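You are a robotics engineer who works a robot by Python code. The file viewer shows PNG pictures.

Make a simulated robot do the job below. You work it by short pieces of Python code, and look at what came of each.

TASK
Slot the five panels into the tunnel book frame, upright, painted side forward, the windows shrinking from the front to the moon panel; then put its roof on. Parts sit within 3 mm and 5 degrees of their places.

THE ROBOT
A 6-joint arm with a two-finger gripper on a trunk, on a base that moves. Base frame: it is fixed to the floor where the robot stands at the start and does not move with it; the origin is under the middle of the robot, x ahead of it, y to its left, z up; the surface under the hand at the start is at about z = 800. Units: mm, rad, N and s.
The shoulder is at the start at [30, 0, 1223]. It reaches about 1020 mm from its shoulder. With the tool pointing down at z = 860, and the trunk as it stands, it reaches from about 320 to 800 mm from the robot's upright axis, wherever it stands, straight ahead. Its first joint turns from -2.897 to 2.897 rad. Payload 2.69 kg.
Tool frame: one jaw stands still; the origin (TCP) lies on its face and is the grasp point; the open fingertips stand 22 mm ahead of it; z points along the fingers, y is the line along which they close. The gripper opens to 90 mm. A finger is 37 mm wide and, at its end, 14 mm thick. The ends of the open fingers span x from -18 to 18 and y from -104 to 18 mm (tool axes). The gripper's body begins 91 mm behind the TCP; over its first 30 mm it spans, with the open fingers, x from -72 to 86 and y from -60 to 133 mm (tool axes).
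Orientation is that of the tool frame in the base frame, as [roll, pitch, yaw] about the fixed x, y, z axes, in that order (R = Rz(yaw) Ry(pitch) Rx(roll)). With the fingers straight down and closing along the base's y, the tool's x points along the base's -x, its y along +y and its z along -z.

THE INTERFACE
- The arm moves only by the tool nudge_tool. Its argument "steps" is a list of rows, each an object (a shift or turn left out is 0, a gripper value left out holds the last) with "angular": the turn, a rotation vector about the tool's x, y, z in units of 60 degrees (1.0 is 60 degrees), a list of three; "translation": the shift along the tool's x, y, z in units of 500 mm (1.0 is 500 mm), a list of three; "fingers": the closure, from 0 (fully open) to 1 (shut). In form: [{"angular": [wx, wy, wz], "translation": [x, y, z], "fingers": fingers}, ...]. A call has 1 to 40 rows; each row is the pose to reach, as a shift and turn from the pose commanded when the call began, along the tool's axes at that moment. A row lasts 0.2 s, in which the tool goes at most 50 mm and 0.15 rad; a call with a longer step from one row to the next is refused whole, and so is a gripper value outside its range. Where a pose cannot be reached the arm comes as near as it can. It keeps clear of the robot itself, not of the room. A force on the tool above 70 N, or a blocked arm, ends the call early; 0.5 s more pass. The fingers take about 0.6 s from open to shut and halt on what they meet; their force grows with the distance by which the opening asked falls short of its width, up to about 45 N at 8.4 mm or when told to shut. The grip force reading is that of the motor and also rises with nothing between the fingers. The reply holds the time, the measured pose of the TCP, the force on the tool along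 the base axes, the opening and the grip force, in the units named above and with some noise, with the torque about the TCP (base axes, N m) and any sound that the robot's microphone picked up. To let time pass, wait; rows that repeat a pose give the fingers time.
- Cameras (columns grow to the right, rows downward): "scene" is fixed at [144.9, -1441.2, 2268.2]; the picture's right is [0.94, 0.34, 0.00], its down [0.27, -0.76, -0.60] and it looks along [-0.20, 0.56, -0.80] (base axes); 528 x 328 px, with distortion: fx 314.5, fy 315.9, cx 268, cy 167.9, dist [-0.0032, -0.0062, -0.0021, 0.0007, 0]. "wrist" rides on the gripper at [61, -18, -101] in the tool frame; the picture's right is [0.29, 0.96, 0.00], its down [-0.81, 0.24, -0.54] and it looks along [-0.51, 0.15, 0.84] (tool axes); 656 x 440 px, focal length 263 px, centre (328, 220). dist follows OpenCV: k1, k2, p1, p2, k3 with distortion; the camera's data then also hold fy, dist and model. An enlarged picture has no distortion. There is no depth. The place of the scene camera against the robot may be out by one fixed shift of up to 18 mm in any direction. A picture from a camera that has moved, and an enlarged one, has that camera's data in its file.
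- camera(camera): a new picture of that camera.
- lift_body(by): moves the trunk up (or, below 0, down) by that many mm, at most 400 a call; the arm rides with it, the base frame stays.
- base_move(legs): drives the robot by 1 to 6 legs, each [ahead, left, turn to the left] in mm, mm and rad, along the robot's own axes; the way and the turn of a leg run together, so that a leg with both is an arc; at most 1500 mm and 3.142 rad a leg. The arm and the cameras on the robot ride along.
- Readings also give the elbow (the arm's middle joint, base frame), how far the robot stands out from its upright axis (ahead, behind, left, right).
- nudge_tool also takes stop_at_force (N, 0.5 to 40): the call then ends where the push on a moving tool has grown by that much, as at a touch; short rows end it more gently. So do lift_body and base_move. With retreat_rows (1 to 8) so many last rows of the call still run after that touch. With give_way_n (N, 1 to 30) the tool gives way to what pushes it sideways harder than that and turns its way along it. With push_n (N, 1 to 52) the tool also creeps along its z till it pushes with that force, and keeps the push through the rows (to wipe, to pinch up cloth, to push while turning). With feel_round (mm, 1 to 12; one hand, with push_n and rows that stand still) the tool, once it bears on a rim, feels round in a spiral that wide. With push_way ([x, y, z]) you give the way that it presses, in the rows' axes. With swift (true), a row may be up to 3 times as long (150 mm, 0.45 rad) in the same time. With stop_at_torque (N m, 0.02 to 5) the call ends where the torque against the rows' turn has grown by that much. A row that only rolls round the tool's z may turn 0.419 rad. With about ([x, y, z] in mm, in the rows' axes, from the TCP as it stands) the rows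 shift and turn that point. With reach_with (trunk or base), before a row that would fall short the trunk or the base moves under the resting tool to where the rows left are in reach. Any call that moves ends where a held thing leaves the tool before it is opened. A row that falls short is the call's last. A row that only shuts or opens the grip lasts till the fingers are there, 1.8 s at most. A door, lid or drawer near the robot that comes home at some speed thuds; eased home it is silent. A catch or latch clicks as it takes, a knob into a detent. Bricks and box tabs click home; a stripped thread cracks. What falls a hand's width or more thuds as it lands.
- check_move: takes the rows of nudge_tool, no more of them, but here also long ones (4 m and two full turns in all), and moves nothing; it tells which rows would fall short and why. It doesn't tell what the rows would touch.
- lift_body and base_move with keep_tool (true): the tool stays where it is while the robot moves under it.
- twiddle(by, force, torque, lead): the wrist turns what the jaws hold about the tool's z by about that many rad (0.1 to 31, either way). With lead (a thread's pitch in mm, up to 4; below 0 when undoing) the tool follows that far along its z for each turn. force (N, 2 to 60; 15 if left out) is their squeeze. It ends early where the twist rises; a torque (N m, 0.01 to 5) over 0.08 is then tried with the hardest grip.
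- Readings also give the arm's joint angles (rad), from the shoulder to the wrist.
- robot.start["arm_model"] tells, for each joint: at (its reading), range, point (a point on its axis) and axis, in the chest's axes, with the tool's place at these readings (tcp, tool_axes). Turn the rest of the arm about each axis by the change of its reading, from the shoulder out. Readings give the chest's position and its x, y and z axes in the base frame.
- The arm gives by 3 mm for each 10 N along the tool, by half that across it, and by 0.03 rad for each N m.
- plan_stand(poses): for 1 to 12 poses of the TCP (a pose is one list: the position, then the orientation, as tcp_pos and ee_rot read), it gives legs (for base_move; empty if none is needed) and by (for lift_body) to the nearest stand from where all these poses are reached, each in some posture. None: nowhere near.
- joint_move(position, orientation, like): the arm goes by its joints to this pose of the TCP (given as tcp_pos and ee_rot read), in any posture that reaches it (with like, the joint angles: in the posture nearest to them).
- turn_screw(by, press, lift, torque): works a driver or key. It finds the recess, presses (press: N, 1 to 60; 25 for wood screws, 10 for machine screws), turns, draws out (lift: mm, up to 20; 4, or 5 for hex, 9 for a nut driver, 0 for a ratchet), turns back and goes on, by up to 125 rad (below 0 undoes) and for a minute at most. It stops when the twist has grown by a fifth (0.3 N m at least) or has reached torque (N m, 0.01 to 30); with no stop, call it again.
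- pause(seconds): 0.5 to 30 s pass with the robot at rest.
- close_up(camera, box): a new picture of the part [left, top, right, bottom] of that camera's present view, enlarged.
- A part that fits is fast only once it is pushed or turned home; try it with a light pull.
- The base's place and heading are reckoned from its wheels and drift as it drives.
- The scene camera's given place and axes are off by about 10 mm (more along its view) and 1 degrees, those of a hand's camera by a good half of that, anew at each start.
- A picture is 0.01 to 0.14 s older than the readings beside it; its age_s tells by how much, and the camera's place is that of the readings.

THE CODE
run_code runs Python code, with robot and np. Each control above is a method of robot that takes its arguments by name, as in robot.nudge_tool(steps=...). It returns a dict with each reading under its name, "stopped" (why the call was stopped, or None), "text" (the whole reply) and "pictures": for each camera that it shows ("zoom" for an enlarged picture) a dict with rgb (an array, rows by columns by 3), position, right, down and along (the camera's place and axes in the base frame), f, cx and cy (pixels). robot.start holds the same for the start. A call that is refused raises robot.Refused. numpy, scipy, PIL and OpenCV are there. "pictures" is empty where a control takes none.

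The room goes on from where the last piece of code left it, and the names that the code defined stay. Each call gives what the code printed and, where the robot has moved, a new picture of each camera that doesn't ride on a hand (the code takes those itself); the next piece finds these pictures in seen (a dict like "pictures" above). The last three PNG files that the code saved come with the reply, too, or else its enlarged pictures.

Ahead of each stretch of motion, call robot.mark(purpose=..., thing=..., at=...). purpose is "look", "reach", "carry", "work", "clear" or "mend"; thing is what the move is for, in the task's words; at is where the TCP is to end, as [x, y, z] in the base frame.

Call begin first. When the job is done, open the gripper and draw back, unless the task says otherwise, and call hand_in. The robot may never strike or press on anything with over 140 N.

Request:
begin()

```text
The code runs in /workdir/runs/start0.
time: 0.0
tcp_pos: [436.3, -71.0, 1067.3]
ee_rot: [-3.141, -0.002, 3.142]
wrist_force: [0.4, 0.6, -0.2]
ft_torque: [0.06, 0.0, -0.01]
width: 90.0
grip_force: 0.2
joint angles: [0.175, 0.323, 0.0, 2.227, 0.0, 0.59, -0.176]
elbow: [192.9, -28.7, 1593.8]
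trunk travel left (down, up): [-291.0, 249.0]
robot x, y, heading: [-0.6, 4.6, -0.001]
stands out: [519.0, 270.0, 270.0, 270.0]
chest position: [2.9, -0.4, 1222.6]
chest axes: [[1.0, 0.0, -0.0024], [0.0, 1.0, 0.0004], [0.0024, -0.0004, 1.0]]
at 0 s; pictures: scene
```

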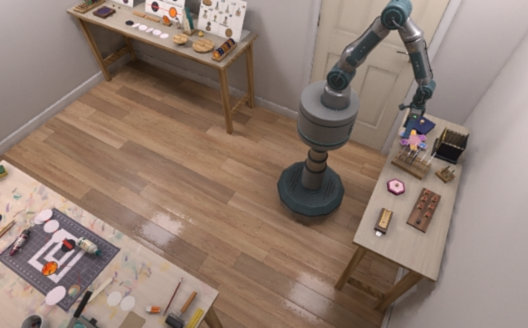

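```python
from PIL import Image
import os
print(robot.start.keys())
print(robot.start['arm_model'])
r=robot.close_up(camera='scene',box=[380,100,480,200])
print(r['text'])
z=r['pictures']['zoom']; print({k:v for k,v in z.items() if k!='rgb'}, z['rgb'].shape)
Image.fromarray(z['rgb']).save('a.png')
r=robot.camera(camera='wrist')
w0=r['pictures']['wrist']; print({k:v for k,v in w0.items() if k!='rgb'})
Image.fromarray(w0['rgb']).resize((1312,880),Image.LANCZOS).save('b.png')
```

```text
dict_keys(['stopped', 'text', 'time', 'tcp_pos', 'ee_rot', 'wrist_force', 'ft_torque', 'width', 'grip_force', 'joint angles', 'elbow', 'trunk travel left (down, up)', 'robot x, y, heading', 'stands out', 'chest position', 'chest axes', 'pictures', 'arm_model'])
{'at': [0.17523, 0.32306, 0.0, 2.22617, 0.00017, 0.59079, -0.17558], 'range': [[-2.86234, 2.86234], [-1.46608, 2.05949], [0.0, 0.0], [0.03491, 2.56563], [-2.86234, 2.86234], [-2.00713, 2.00713], [-3.00197, 3.00197]], 'point': [[27.5, 0.4, -172.4], [27.1, 0.5, 0.7], [64.8, -6.2, 116.2], [189.9, -28.4, 373.2], [288.3, -45.8, 296.1], [428.7, -70.7, 85.2], [429.0, -70.7, 15.2]], 'axis': [[0.0024, -0.0004, -1.0], [0.1744, 0.9847, 0.0001], [0.0, 0.0, 0.0], [0.1744, 0.9847, 0.0001], [0.5517, -0.0977, -0.8283], [0.1746, 0.9846, 0.0002], [0.0039, -0.0005, -1.0]], 'slides': [False, False, False, False, False, False, False], 'tcp': [429.6, -70.8, -152.8], 'tool_axes': [[-1.0, -0.0001, -0.0039], [-0.0001, 1.0, -0.0005], [0.0039, -0.0005, -1.0]]}
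3.29 times; it has an f, cx and cy of its own
{'position': array([  144.9, -1441.2,  2268.2]), 'right': array([0.9399, 0.3415, 0.    ]), 'down': array([ 0.2743, -0.755 , -0.5956]), 'along': array([-0.2034,  0.5598, -0.8033]), 'f': 1035.5, 'cx': -269.8, 'cy': 222.0, 'age_s': 0.083} (328, 528, 3)
{'position': array([ 374.7,  -91.7, 1168.5]), 'right': array([-2.890e-01,  9.574e-01, -3.000e-04]), 'down': array([0.8084, 0.2443, 0.5355]), 'along': array([ 0.5127,  0.1545, -0.8445]), 'f': 262.9, 'cx': 328.0, 'cy': 220.0, 'age_s': 0.091}
at 0 s; pictures: a.png, b.png
```

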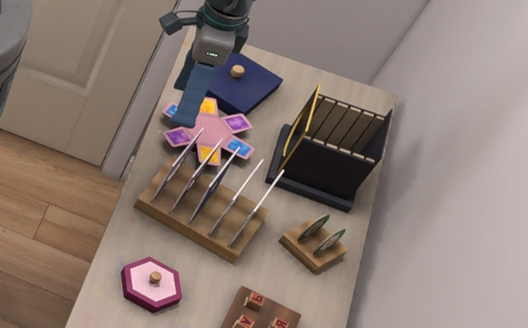

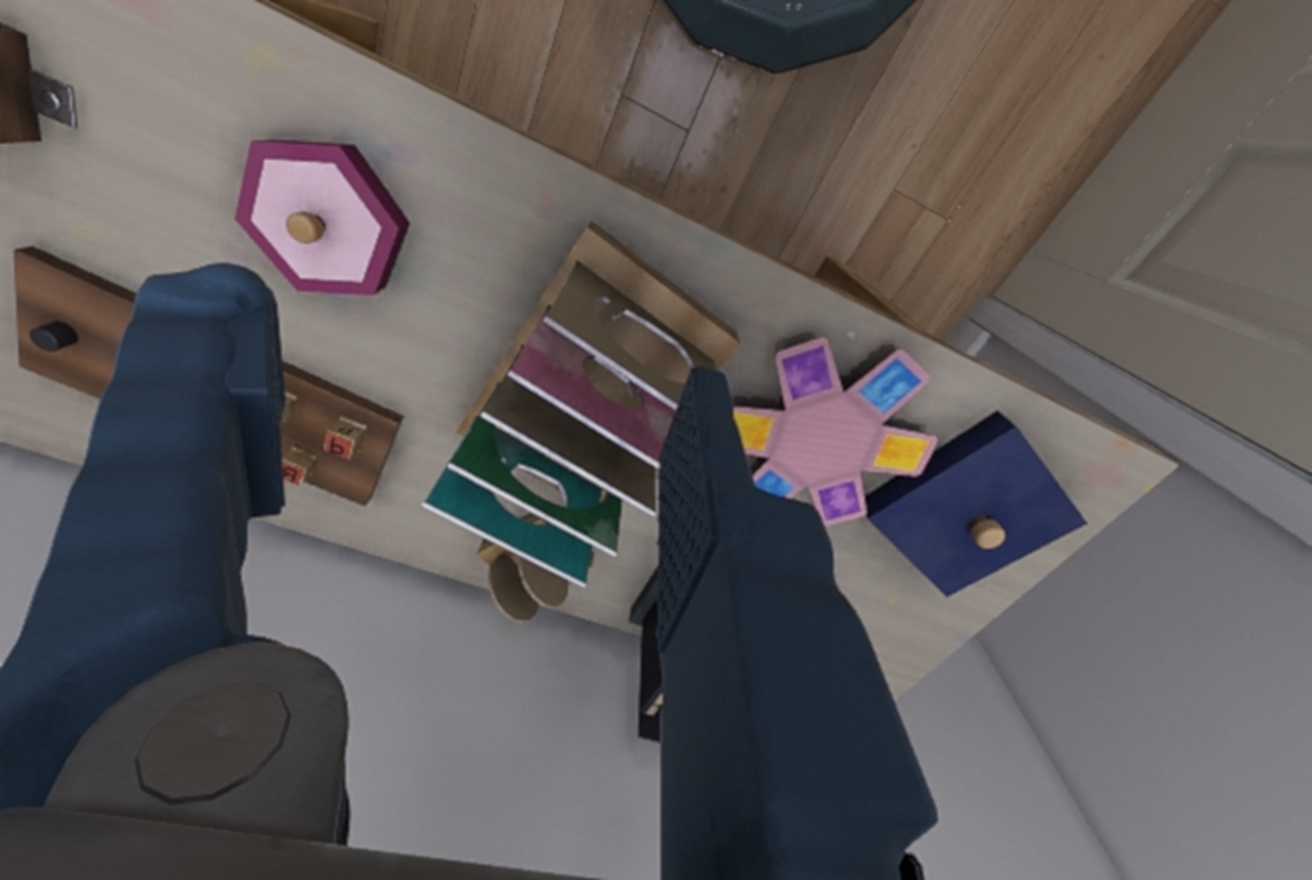

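```python
def zoom(cam,box,fn=None,scale=2):
    r=robot.close_up(camera=cam,box=box)
    z=r['pictures']['zoom']
    if fn:
        im=Image.fromarray(z['rgb']); im.resize((im.width*scale,im.height*scale),Image.LANCZOS).save(fn)
    return z
zs1=zoom('scene',[385,138,440,188],'a.png')
zs2=zoom('scene',[425,118,480,168],'b.png')
zw1=zoom('wrist',[200,100,380,310],'c.png')
for z in (zs1,zs2,zw1): print({k:v for k,v in z.items() if k!='rgb'}, z['rgb'].shape)
```

```text
{'position': array([  144.9, -1441.2,  2268.2]), 'right': array([0.9399, 0.3415, 0.    ]), 'down': array([ 0.2743, -0.755 , -0.5956]), 'along': array([-0.2034,  0.5598, -0.8033]), 'f': 2069.3, 'cx': -686.8, 'cy': 195.0, 'age_s': 0.083} (328, 528, 3)
{'position': array([  144.9, -1441.2,  2268.2]), 'right': array([0.9399, 0.3415, 0.    ]), 'down': array([ 0.2743, -0.755 , -0.5956]), 'along': array([-0.2034,  0.5598, -0.8033]), 'f': 2069.3, 'cx': -950.7, 'cy': 325.6, 'age_s': 0.083} (328, 528, 3)
{'position': array([ 374.7,  -91.7, 1168.5]), 'right': array([-2.890e-01,  9.574e-01, -3.000e-04]), 'down': array([0.8084, 0.2443, 0.5355]), 'along': array([ 0.5127,  0.1545, -0.8445]), 'f': 550.8, 'cx': 407.6, 'cy': 251.4, 'age_s': 0.091} (440, 656, 3)
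at 0 s; pictures: a.png, b.png, c.png
```

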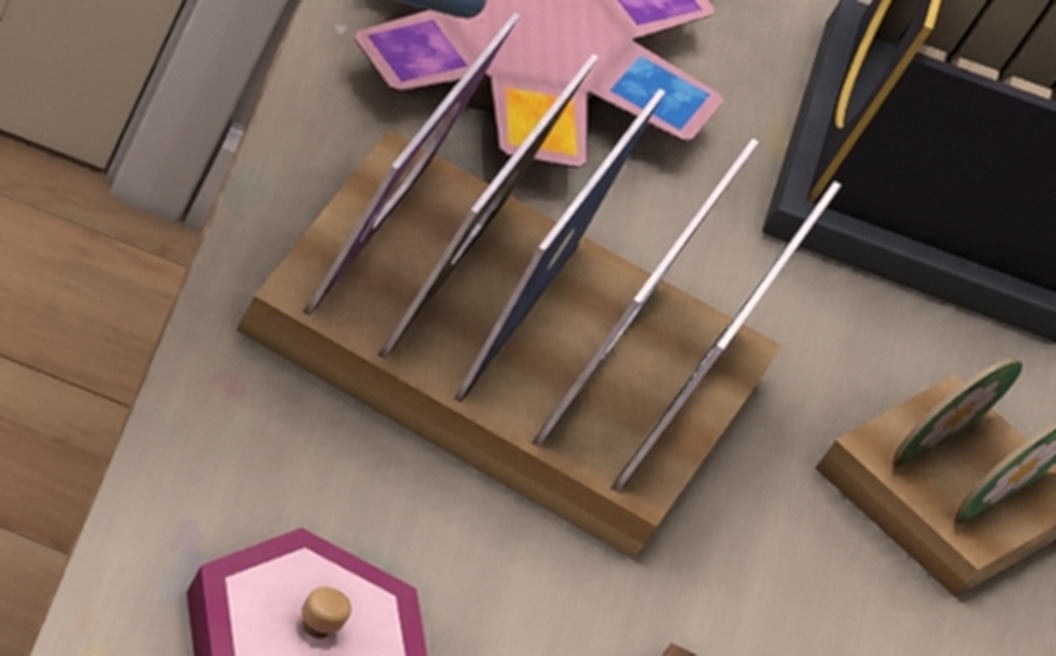

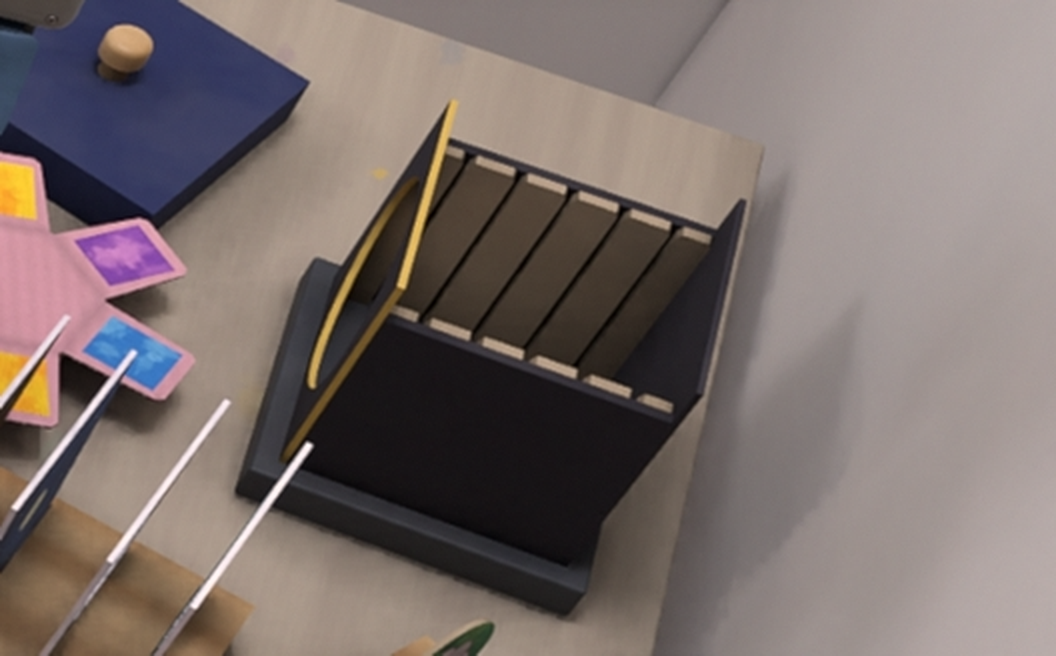

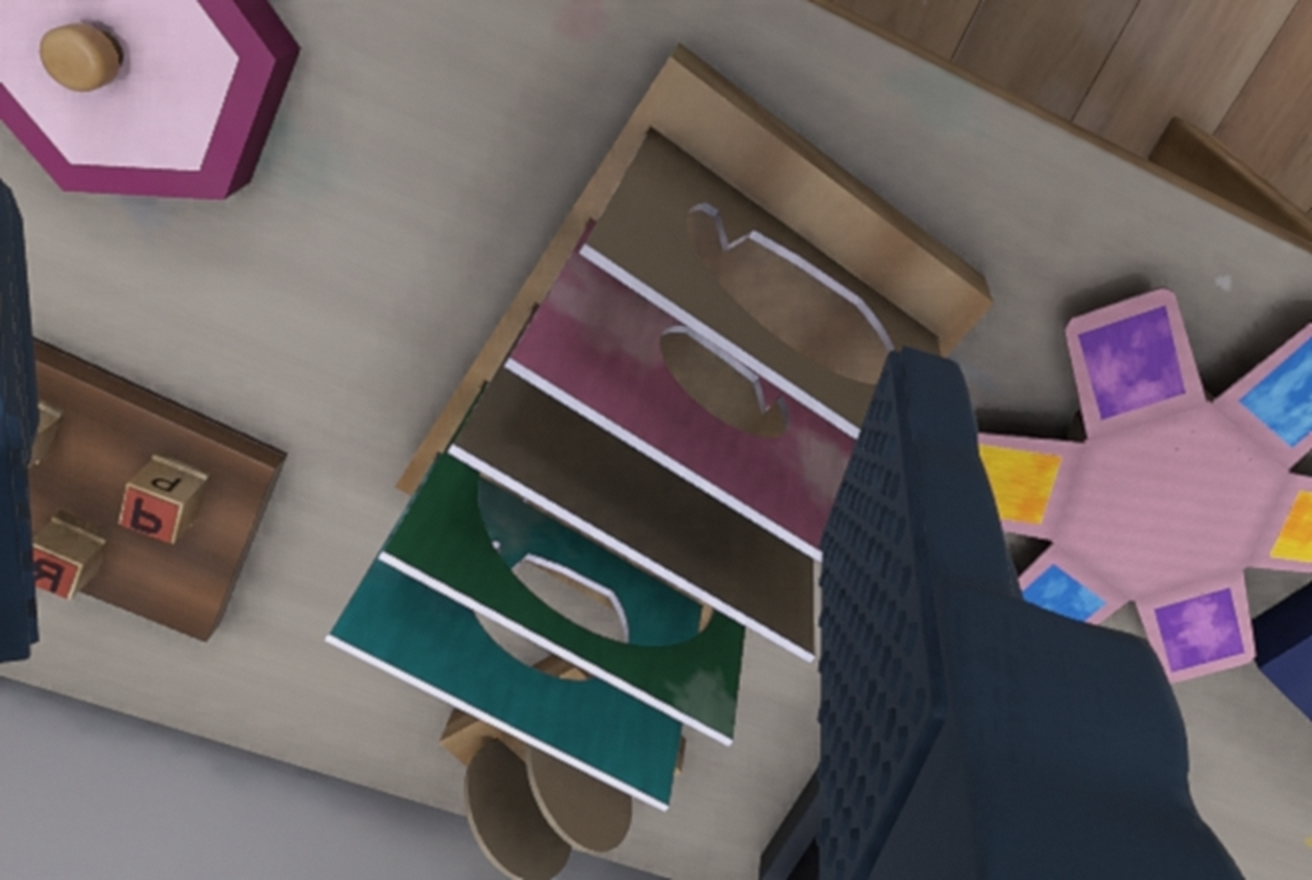

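```python
from scipy.spatial.transform import Rotation as Rot
np.set_printoptions(precision=1,suppress=True)
def ray(p,u,v,s=1):
    u=(u+0.5)/s-0.5; v=(v+0.5)/s-0.5
    d=p['along']+p['right']*(u-p['cx'])/p['f']+p['down']*(v-p['cy'])/p.get('fy',p['f'])
    return np.array(p['position'],float),d/np.linalg.norm(d)
def onz(p,u,v,z,s=1):
    o,d=ray(p,u,v,s); return o+d*(z-o[2])/d[2]
def proj(p,P,s=1):
    q=np.asarray(P,float)-p['position']; w=q@p['along']
    return (np.stack([p['cx']+p['f']*(q@p['right'])/w,p['cy']+p.get('fy',p['f'])*(q@p['down'])/w],-1)+0.5)*s-0.5
def tri(*rays):
    A=np.zeros((3,3));b=np.zeros(3)
    for o,d in rays:
        M=np.eye(3)-np.outer(d,d);A+=M;b+=M@o
    X=np.linalg.solve(A,b)
    return X,[round(float(np.linalg.norm(np.cross(X-o,d))),1) for o,d in rays]
S=[((398,165),(516,16)),((474,211),(595,57)),((543,248),(661,91)),((639,301),(755,141)),((721,346),(837,184))]
W=[((583,248),None),((508,363),None),((451,449),(813,657)),((381,555),(731,742)),((328,637),(667,807))]
for s,w in zip(S,W):
    for a,b in zip(s,w):
        if b: print(tri(ray(zs1,*a,2),ray(zw1,*b,2)))
print('rack corner',tri(ray(zs1,256,297,2),ray(zw1,674,56,2)))
print('p1 bottom',tri(ray(zs1,308,312,2),ray(zw1,650,129,2)))
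for s in S: print([onz(zs1,*a,920,2) for a in s])
for n,a,z in [('fr top -y',(402,288),925),('fr top +y',(454,102),925),('back -y',(699,396),925),('back +y',(744,200),925),('base',(237,492),800),('base',(568,614),800),('knob',(126,45),850)]:
    print(n,onz(zs2,*a,z,2))
zw2=zoom('wrist',[420,190,560,310],'a.png')
zs3=zoom('scene',[395,105,450,150],'b.png')
zs4=zoom('scene',[432,124,472,160],'c.png')
```

```text
(array([ 474. , -120.3,  907.5]), [4.5, 4.5])
(array([ 508.2, -133.7,  907.7]), [6.0, 6.0])
(array([ 537. , -144.8,  908.8]), [6.3, 6.3])
(array([578.6, -32.7, 907.2]), [7.4, 7.4])
(array([ 576.8, -159.9,  909.4]), [6.6, 6.6])
(array([618.1, -48.5, 908.5]), [8.0, 8.0])
(array([ 610.4, -172.5,  910.2]), [7.2, 7.2])
(array([651.9, -61.9, 909.4]), [8.2, 8.2])
rack corner (array([ 448. , -115.4,  796.9]), [4.2, 4.2])
p1 bottom (array([ 470.9, -117.9,  799.5]), [4.8, 4.8])
[array([ 466.5, -134.6,  920. ]), array([506.2, -30.8, 920. ])]
[array([ 499. , -149.4,  920. ]), array([540.2, -43.5, 920. ])]
[array([ 527.8, -160. ,  920. ]), array([568.2, -53.8, 920. ])]
[array([ 567.3, -175.3,  920. ]), array([607.6, -69.2, 920. ])]
[array([ 600.4, -188. ,  920. ]), array([641.3, -82.1, 920. ])]
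fr top -y [673.4  18.6 925. ]
fr top +y [692.  143.5 925. ]
back -y [793.5  -2.5 925. ]
back +y [813.2 124.2 925. ]
base [655.8  -1.2 800. ]
base [797.8 -23.6 800. ]
knob [574.1 218.1 850. ]
at 0 s; pictures: a.png, b.png, c.png
```

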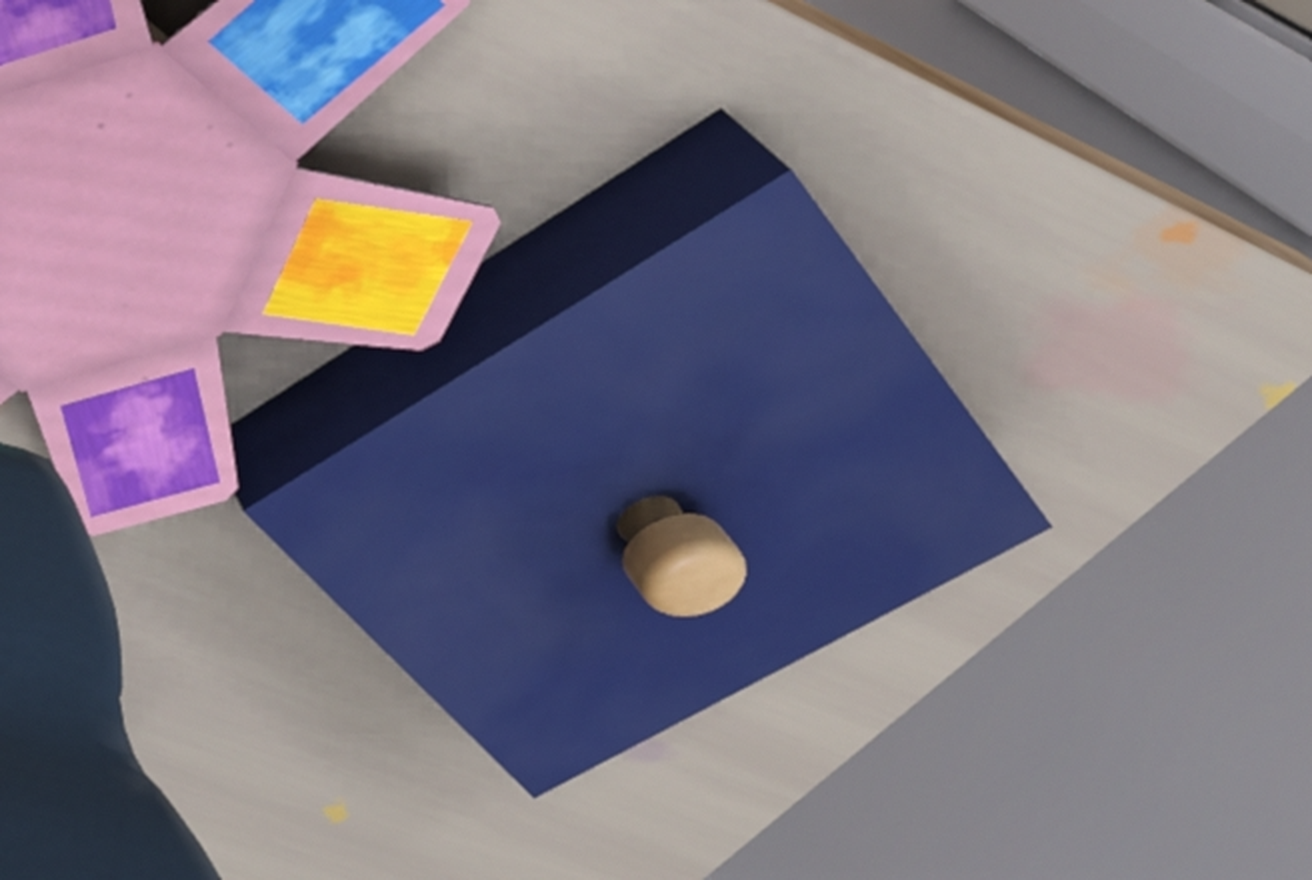

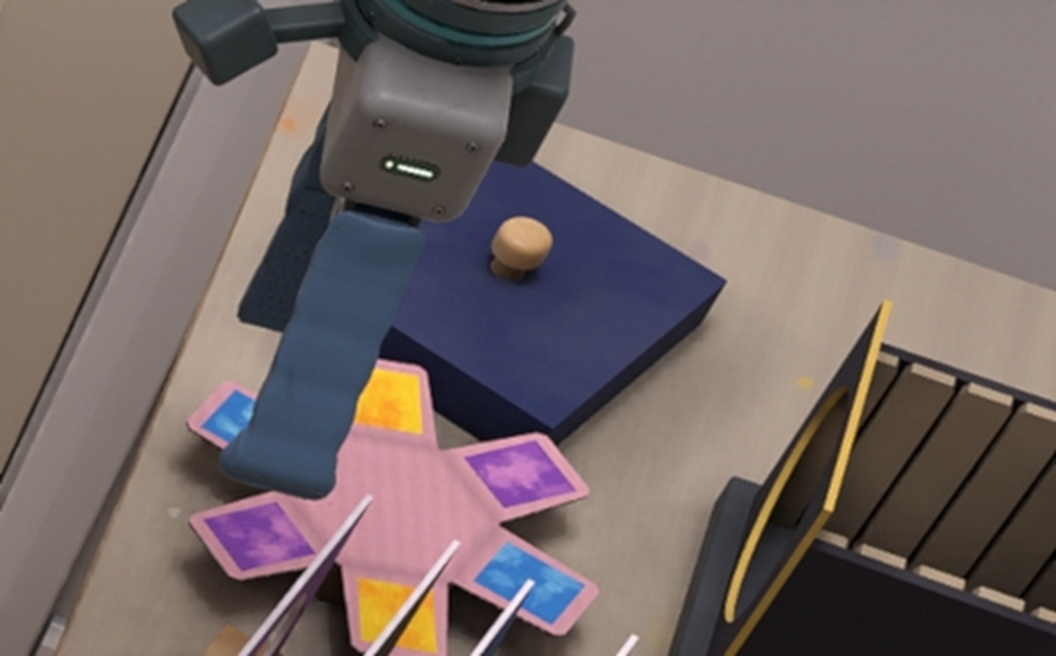

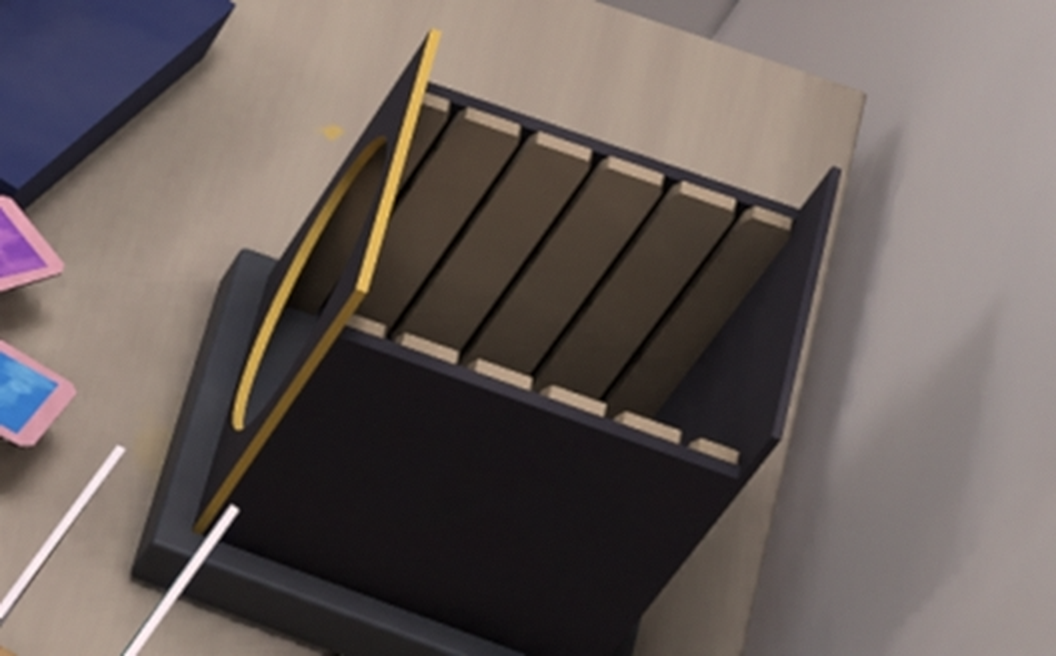

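```python
st=robot.start
def Rof(r): return Rot.from_euler('xyz',r['ee_rot']).as_matrix()
R0=Rof(st);p0=np.array(st['tcp_pos'])
print(st['tcp_pos'],st['ee_rot'])
def tool_plane(p,R,t,u,v,ax,val,s=1):
    o,d=ray(p,u,v,s);o=R.T@(o-t);d=R.T@d
    return o+d*(val-o[ax])/d[ax]
print('cam in tool',R0.T@(w0['position']-p0))
for uv in [(693,368),(724,373),(738,430),(755,487),(812,505),(830,545),(835,585),(870,660),(936,815),(716,540),(735,620),(760,870)]:
    print(uv,tool_plane(w0,R0,p0,*uv,0,18,2))
print('table edge',onz(w0,400,65,780,2),onz(w0,1175,463,780,2),onz(w0,300,510,780,2),onz(w0,900,695,780,2))
print('roof corner',tri(ray(zw2,535,797,2),ray(zs3,726,282,2)),tri(ray(zw2,245,510,2),ray(zs3,553,428,2)),'knob',tri(ray(zw2,692,575,2),ray(zs3,523,237,2)))
c=[onz(zw2,*a,808,2) for a in [(245,510),(790,169),(1052,526),(535,797)]]
print(c,[np.linalg.norm(c[i]-c[i-1]) for i in range(4)])
def Rdown(ang):
    a=np.radians(ang);y=np.array([np.cos(a),np.sin(a),0]);z=np.array([0,0,-1.]);return np.stack([np.cross(y,z),y,z],1)
e=list(Rot.from_matrix(Rdown(171)).as_euler('xyz'))
print(robot.plan_stand(poses=[[800,75,1070]+e,[800,75,920]+e]))
print(robot.plan_stand(poses=[[820,75,1070]+e,[820,75,920]+e]))
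r=robot.camera(camera='wrist');print(r.keys(),r['text'])
```

```text
[436.3, -71.0, 1067.3] [-3.141, -0.002, 3.142]
cam in tool [  61.8  -20.7 -101.1]
(693, 368) [18.   0.7  3.9]
(724, 373) [18.   8.2  5.9]
(738, 430) [ 18.    8.1 -18.6]
(755, 487) [ 18.    8.6 -35.5]
(812, 505) [ 18.   18.1 -36.6]
(830, 545) [ 18.   18.5 -45.4]
(835, 585) [ 18.   16.8 -53.3]
(870, 660) [ 18.   17.8 -64.1]
(936, 815) [ 18.   18.5 -79.5]
(716, 540) [ 18.    0.6 -49.9]
(735, 620) [ 18.    1.6 -62.4]
(760, 870) [ 18.    0.5 -85.2]
table edge [ 398.9 -245.9  780. ] [498.7 432.5 780. ] [ 784.3 -323.9  780. ] [885.8 383.5 780. ]
roof corner (array([676.2, 285.9, 811. ]), [12.1, 12.1]) (array([617. , 178.5, 797.5]), [9.4, 9.4]) knob (array([584.7, 259.5, 829.8]), [10.4, 10.4])
[array([618.9, 180.4, 808. ]), array([497.7, 245.9, 808. ]), array([566.1, 373.1, 808. ]), array([687.8, 307.1, 808. ])] [np.float64(144.2261752881985), np.float64(137.78767129249792), np.float64(144.47600574714573), np.float64(138.47524508596325)]
{'stopped': None, 'text': 'legs: [[150.0, 75.0, 0.0]]\nby: 0.0', 'legs': [[150.0, 75.0, 0.0]], 'by': 0.0, 'pictures': {}}
{'stopped': None, 'text': 'legs: [[225.0, 0.0, 0.0]]\nby: 0.0', 'legs': [[225.0, 0.0, 0.0]], 'by': 0.0, 'pictures': {}}
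dict_keys(['stopped', 'text', 'taken', 'pictures']) taken
at 0 s; pictures: scene
```

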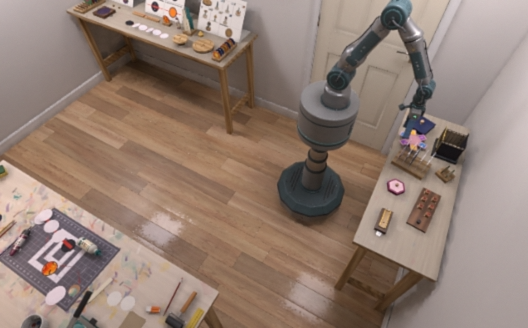

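```python
za=zoom('scene',[320,228,480,328],'a.png')
zb=zoom('scene',[270,130,430,230],'b.png')
```

```text
at 0 s; pictures: a.png, b.png
```

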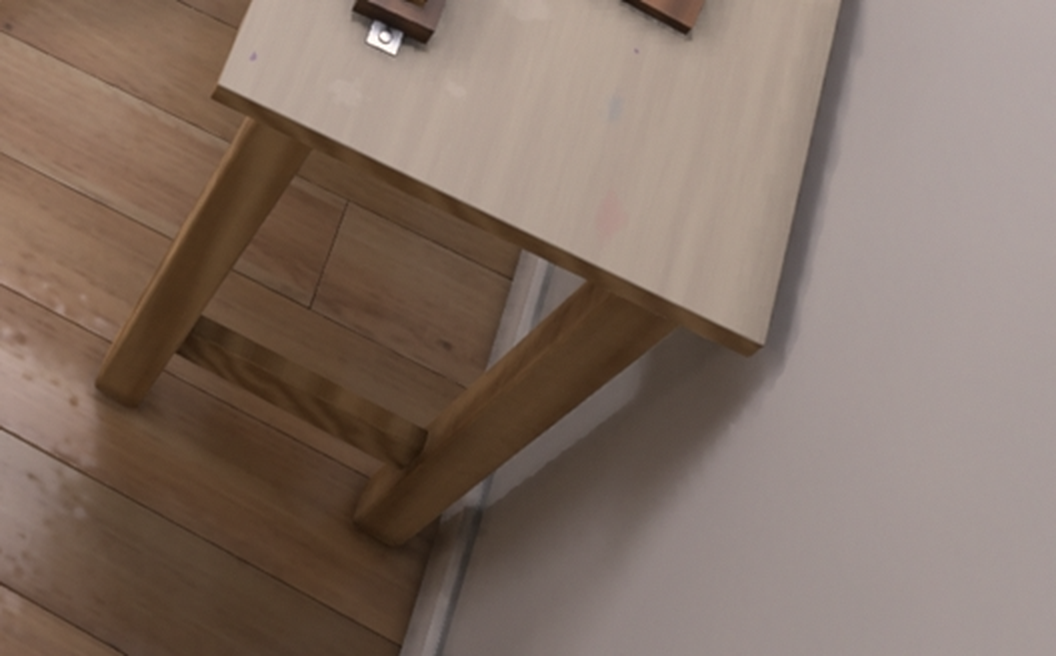

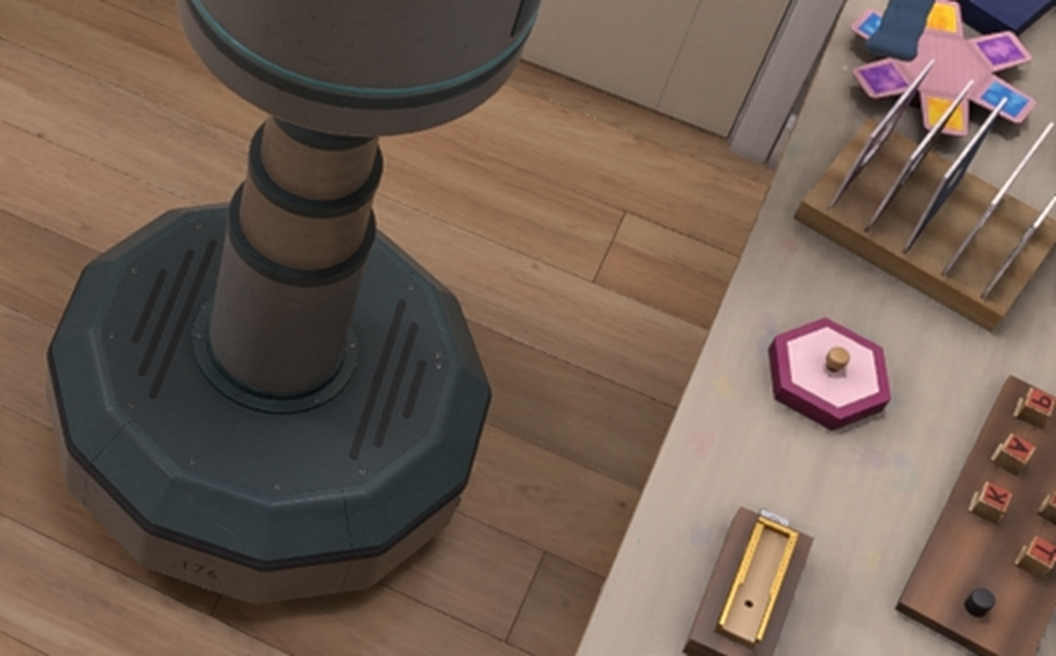

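```python
print('wall foot',onz(za,402,650,0,2),onz(za,522,250,0,2),'table corner',onz(za,763,346,780,2))
views=[]
def snap(name=None,scale=2):
    p=robot.camera(camera='wrist')['pictures']['wrist']
    if name: Image.fromarray(p['rgb']).resize((656*scale,440*scale),Image.LANCZOS).save(name)
    return p
robot.mark(purpose='reach',thing='green panel (largest window)',at=[556,-71,1067])
r=robot.base_move(legs=[[120,0,0]]);print(r['text']);last=r
w1=snap('a.png');print({k:v for k,v in w1.items() if k!='rgb'})
print(Rof(r).T@(w1['position']-r['tcp_pos']))
```

```text
wall foot [ 707.5 -827.9    0. ] [ 777.2 -371.4    0. ] table corner [ 729.2 -751.5  780. ]
time: 1.6
tcp_pos: [554.5, -72.3, 1066.9]
ee_rot: [-3.141, -0.004, 3.142]
wrist_force: [0.5, 0.3, -0.1]
ft_torque: [0.0, -0.01, 0.02]
width: 90.0
grip_force: 0.0
joint angles: [0.175, 0.325, 0.0, 2.225, 0.0, 0.592, -0.175]
elbow: [314.0, -28.8, 1596.4]
trunk travel left (down, up): [-291.0, 249.0]
robot x, y, heading: [119.4, -0.8, 0.006]
stands out: [520.0, 270.0, 270.0, 270.0]
chest position: [123.3, -1.2, 1222.7]
chest axes: [[1.0, 0.0004, -0.0028], [-0.0004, 1.0, 0.0004], [0.0028, -0.0004, 1.0]]
{'position': array([ 495.5,  -91.8, 1167.9]), 'right': array([-0.3,  1. ,  0. ]), 'down': array([0.8, 0.2, 0.5]), 'along': array([ 0.5,  0.2, -0.8]), 'f': 262.9, 'cx': 328.0, 'cy': 220.0, 'age_s': 0.098}
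[  59.4  -19.5 -100.8]
at 2 s; pictures: scene, a.png
```

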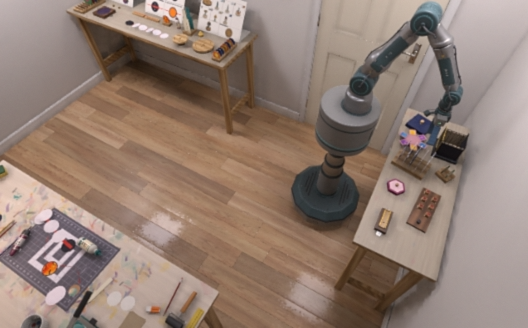

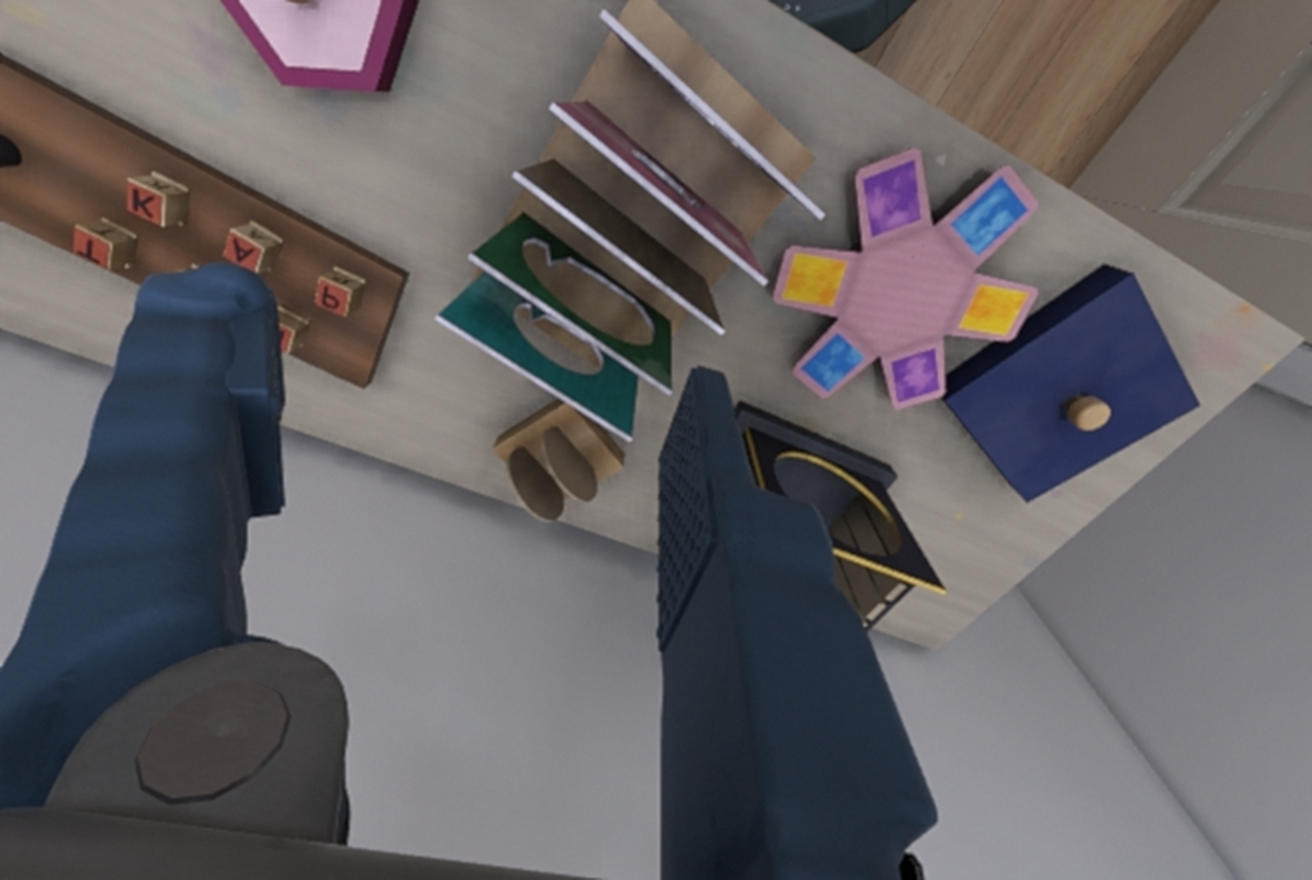

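```python
import time, cv2
np.set_printoptions(precision=4,suppress=True,linewidth=150)
for i in range(4):
    p=snap();print(p['position'],p['right'],p['along'])
def mosaic(k=4):
    base=snap();f=base['f']*k
    M=dict(base);M['f']=f;M['cx']=(base['cx']+0.0)*k;M['cy']=(base['cy']+0.0)*k
    img=np.zeros((440*k,656*k,3),np.uint8);poss=[]
    for i in range(k):
        for j in range(k):
            z=zoom('wrist',[656*j/k,440*i/k,656*(j+1)/k,440*(i+1)/k])
            s=f/z['f'];A=np.array([[s,0,M['cx']-s*z['cx']],[0,s,M['cy']-s*z['cy']]])
            wv=cv2.warpAffine(z['rgb'],A,(656*k,440*k),flags=cv2.INTER_CUBIC,borderMode=cv2.BORDER_REPLICATE)
            img[440*i:440*(i+1),656*j:656*(j+1)]=wv[440*i:440*(i+1),656*j:656*(j+1)]
            poss.append(z['position'])
            if i==j and i<2: print(z['f'],z['cx'],z['cy'],A[:,2])
    M['rgb']=img;M['position']=np.mean(poss,0)
    return M
t=time.time();m1=mosaic();print(time.time()-t)
def crop(M,box,fn,s=1):
    im=Image.fromarray(M['rgb']).crop(box)
    if s!=1: im=im.resize((int(im.width*s),int(im.height*s)),Image.LANCZOS)
    im.save(fn)
crop(m1,(800,0,2000,1000),'a.png')
crop(m1,(1400,400,2624,1350),'b.png')
```

```text
[ 495.5  -91.8 1167.9] [-0.289   0.9573  0.0008] [ 0.5104  0.1547 -0.8459]
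[ 495.5  -91.8 1167.9] [-0.289   0.9573  0.0008] [ 0.5104  0.1547 -0.8459]
[ 495.5  -91.8 1167.9] [-0.289   0.9573  0.0008] [ 0.5104  0.1547 -0.8459]
[ 495.5  -91.8 1167.9] [-0.289   0.9573  0.0008] [ 0.5104  0.1547 -0.8459]
1051.4 1312.0 880.0 [-0.2496 -0.1674]
1051.4 656.0 440.0 [655.8752 439.9163]
12.277954578399658
at 2 s; pictures: a.png, b.png
```

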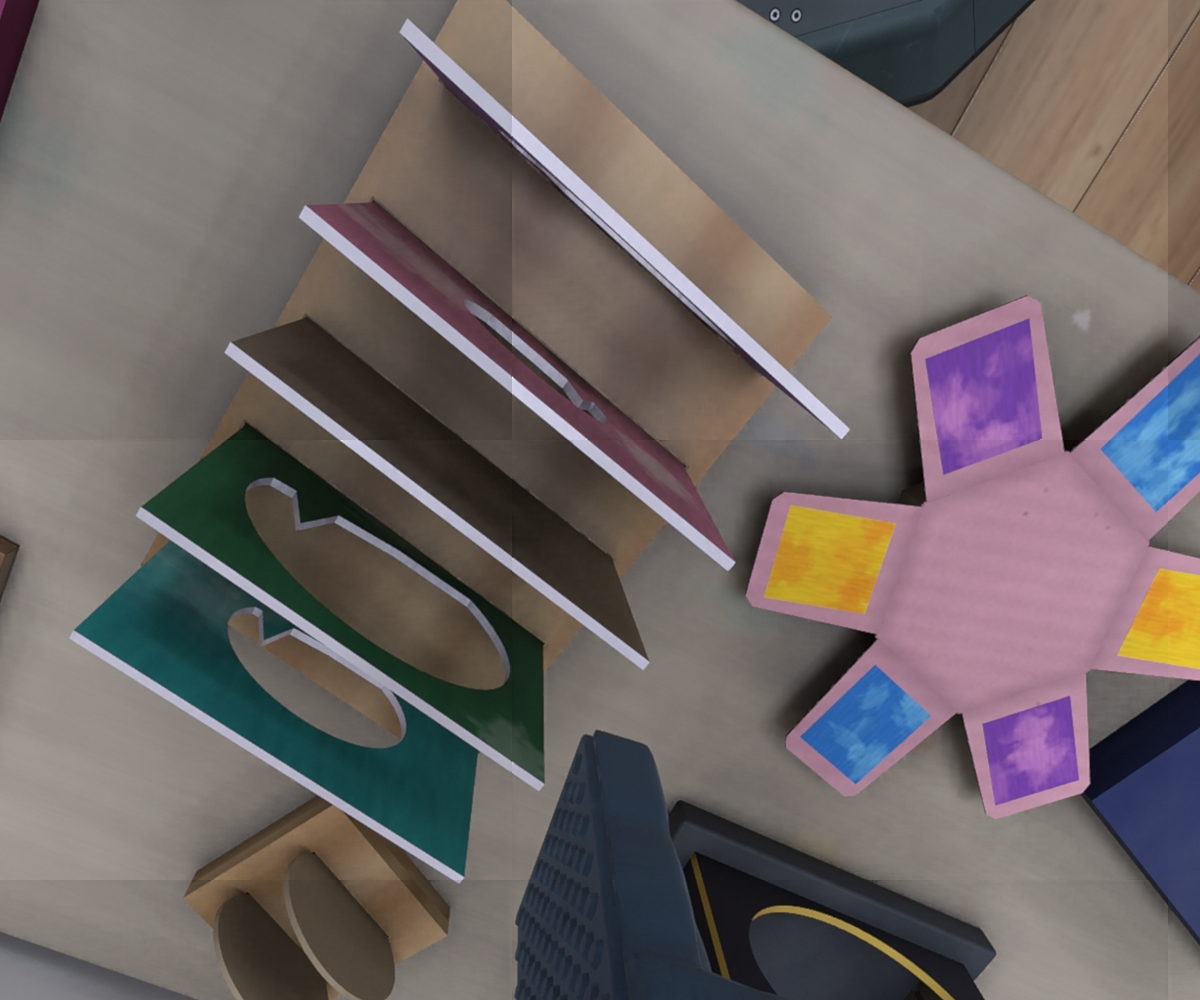

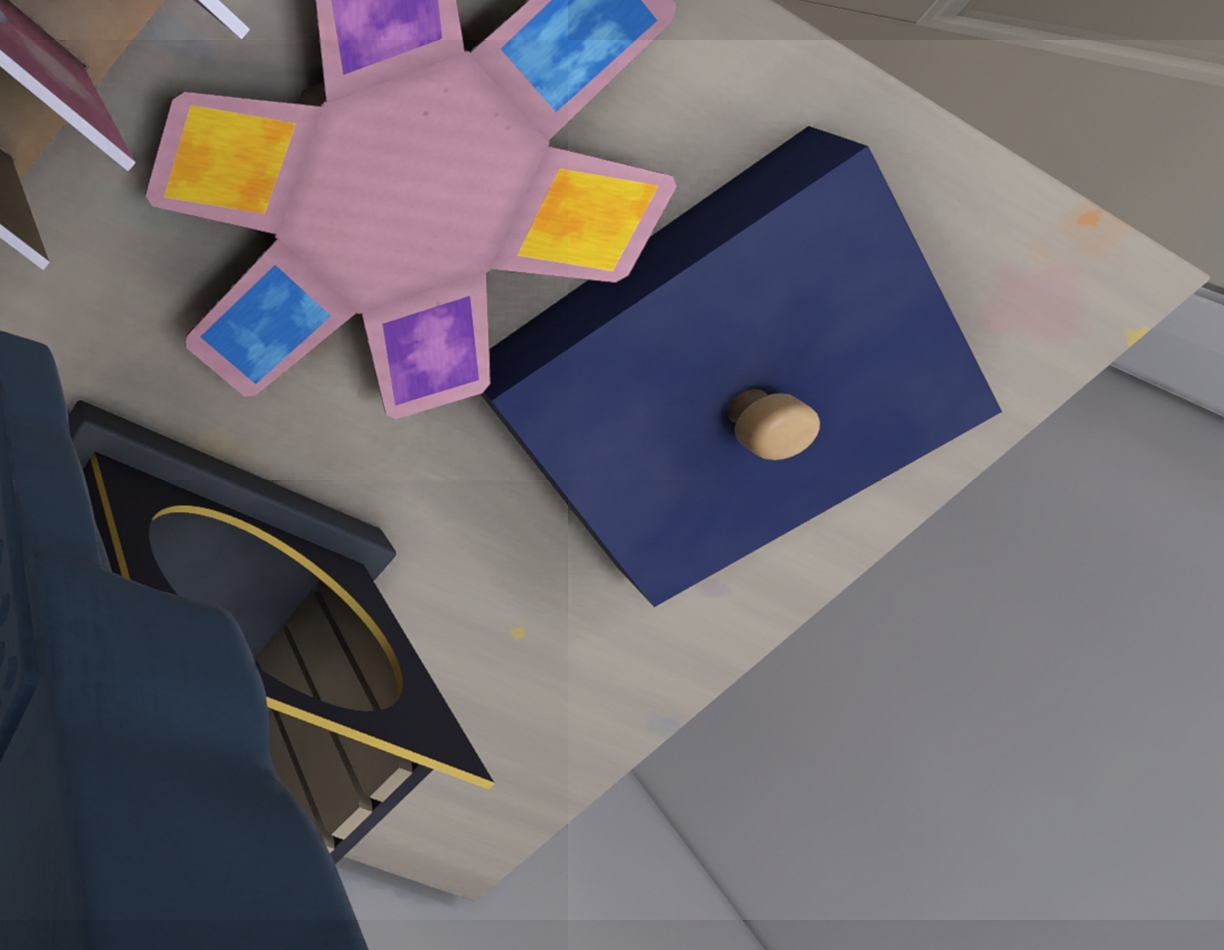

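```python
def ray(p,u,v,s=1):
    u=(u+0.5)/s; v=(v+0.5)/s
    d=p['along']+p['right']*(u-p['cx'])/p['f']+p['down']*(v-p['cy'])/p.get('fy',p['f'])
    return np.array(p['position'],float),d/np.linalg.norm(d)
def proj(p,P,s=1):
    q=np.asarray(P,float)-p['position']; w=q@p['along']
    return (np.stack([p['cx']+p['f']*(q@p['right'])/w,p['cy']+p.get('fy',p['f'])*(q@p['down'])/w],-1))*s-0.5
np.set_printoptions(precision=2,suppress=True,linewidth=150)
M1=[((404,25),(846,434)),((302,211),(732,566)),((228,347),(646,665)),((139,512),(542,786)),((72,635),(462,879))]
M1=[[(a[0]+800,a[1]) for a in m] for m in M1]
for s,w in zip(M1,W):
    for a,b in zip(s,w):
        if b: print(tri(ray(m1,*a),ray(zw1,*b,2)))
PT=[[onz(m1,*a,909) for a in m] for m in M1]
for a,b in PT: print((a+b)/2,np.linalg.norm(b-a),np.degrees(np.arctan2(*(b-a)[1::-1]))-90)
def rect(p,O,U,V,ur,vr,ppm=3):
    uu,vv=np.meshgrid(np.arange(ur[0],ur[1],1/ppm),np.arange(vr[0],vr[1],1/ppm))
    P=O+uu[...,None]*U+vv[...,None]*V;q=proj(p,P).astype(np.float32)
    return cv2.remap(p['rgb'],q[...,0],q[...,1],cv2.INTER_CUBIC)
rows=[]
for p in (zw1,m1):
    rows.append(np.hstack([rect(p,(a+b)/2,(a-b)/np.linalg.norm(a-b),np.array([0,0,-1.]),(-65,65),(-5,125),2) for a,b in PT]))
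Image.fromarray(np.vstack(rows)).save('a.png')
print('front top +y',tri(ray(m1,1892,1185),ray(zs4,434,31,2)))
```

```text
(array([ 472.86, -118.4 ,  922.94]), [0.5, 0.5])
(array([ 506.42, -130.6 ,  923.88]), [0.6, 0.6])
(array([ 534.34, -140.82,  924.42]), [0.5, 0.5])
(array([574.67, -32.66, 922.86]), [0.8, 0.8])
(array([ 573.29, -155.03,  924.16]), [0.4, 0.4])
(array([612.68, -47.25, 924.57]), [0.7, 0.7])
(array([ 606.59, -167.07,  924.34]), [0.5, 0.5])
(array([646.12, -59.59, 924.56]), [0.7, 0.7])
[492.64 -63.14 909.  ] 122.09771568477753 -20.183620493597104
[528.14 -76.27 909.  ] 122.08928292047094 -20.166896358935333
[557.96 -87.29 909.  ] 121.87679792736397 -20.29404387697896
[ 599.15 -102.32  909.  ] 121.67964942188526 -20.170303406100288
[ 634.69 -115.36  909.  ] 121.62820148319236 -20.217202940507704
front top +y (array([698.55, 164.91, 919.67]), [9.8, 9.8])
at 2 s; pictures: a.png
```

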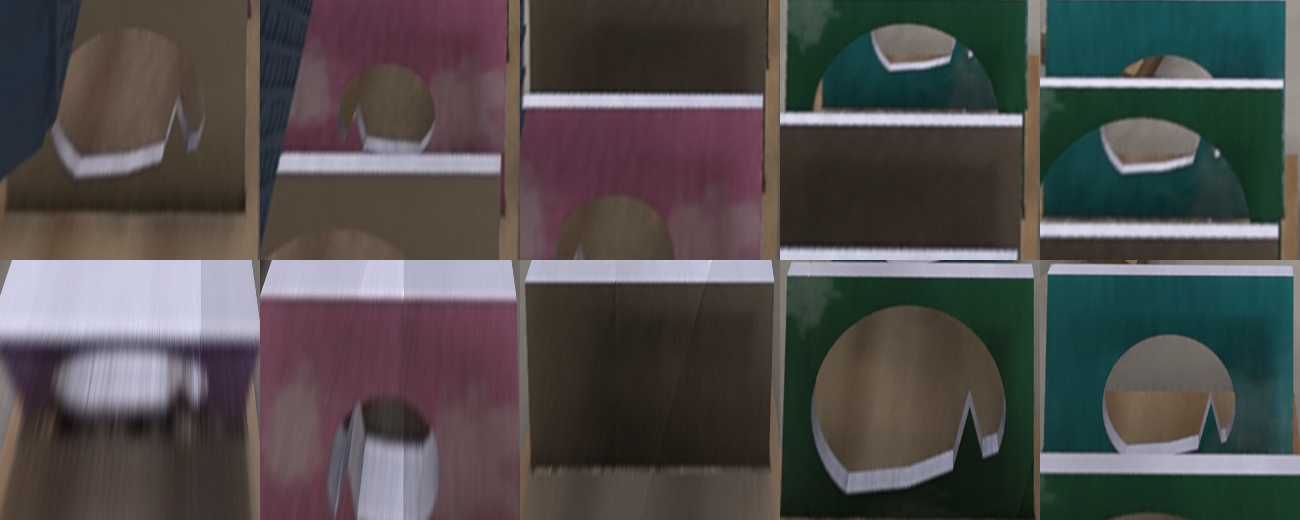

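```python
PT=[[onz(m1,*a,924) for a in m] for m in M1]
for a,b in PT: print((a+b)/2,np.linalg.norm(b-a),np.degrees(np.arctan2(*(b-a)[1::-1]))-90)
nR=np.array([np.cos(np.radians(-20.2)),np.sin(np.radians(-20.2)),0])
rows=[]
for p in (zw1,m1):
    rows.append(np.hstack([rect(p,(a+b)/2-1.4*nR,(a-b)/np.linalg.norm(a-b),np.array([0,0,-1.]),(-65,65),(-5,125),2) for a,b in PT]))
Image.fromarray(np.vstack(rows)).save('a.png')
for n,a,b in [('roof c',(535,797),(654+1400,606+400)),('roof c',(1052,526),(1001+1400,411+400)),('roof c',(790,169),(868+1400,147+400)),('roof c',(245,510),(490+1400,399+400)),('roof low',(721,109),(809+1400,126+400)),('dot',(335,812),(518+1400,633+400))]:
    print(n,tri(ray(zw2,*a,2),ray(m1,*b)))
```

```text
[492.8 -64.8 924. ] 115.02368812482516 -20.183620493597118
[526.25 -77.17 924.  ] 115.0157439331899 -20.16689635893532
[554.34 -87.56 924.  ] 114.8155697739825 -20.29404387697896
[ 593.14 -101.71  924.  ] 114.62984354576207 -20.170303406100274
[ 626.63 -113.99  924.  ] 114.58137636829134 -20.217202940507747
roof c (array([673.79, 288.65, 823.72]), [1.0, 1.0])
roof c (array([557.47, 351.62, 823.92]), [0.9, 0.9])
roof c (array([492.58, 231.51, 822.97]), [0.5, 0.5])
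roof c (array([608.3 , 167.62, 823.2 ]), [1.4, 1.4])
roof low (array([492.41, 230.37, 797.97]), [0.7, 0.7])
dot (array([719.12, 268.16, 796.86]), [0.8, 0.8])
at 2 s; pictures: a.png
```

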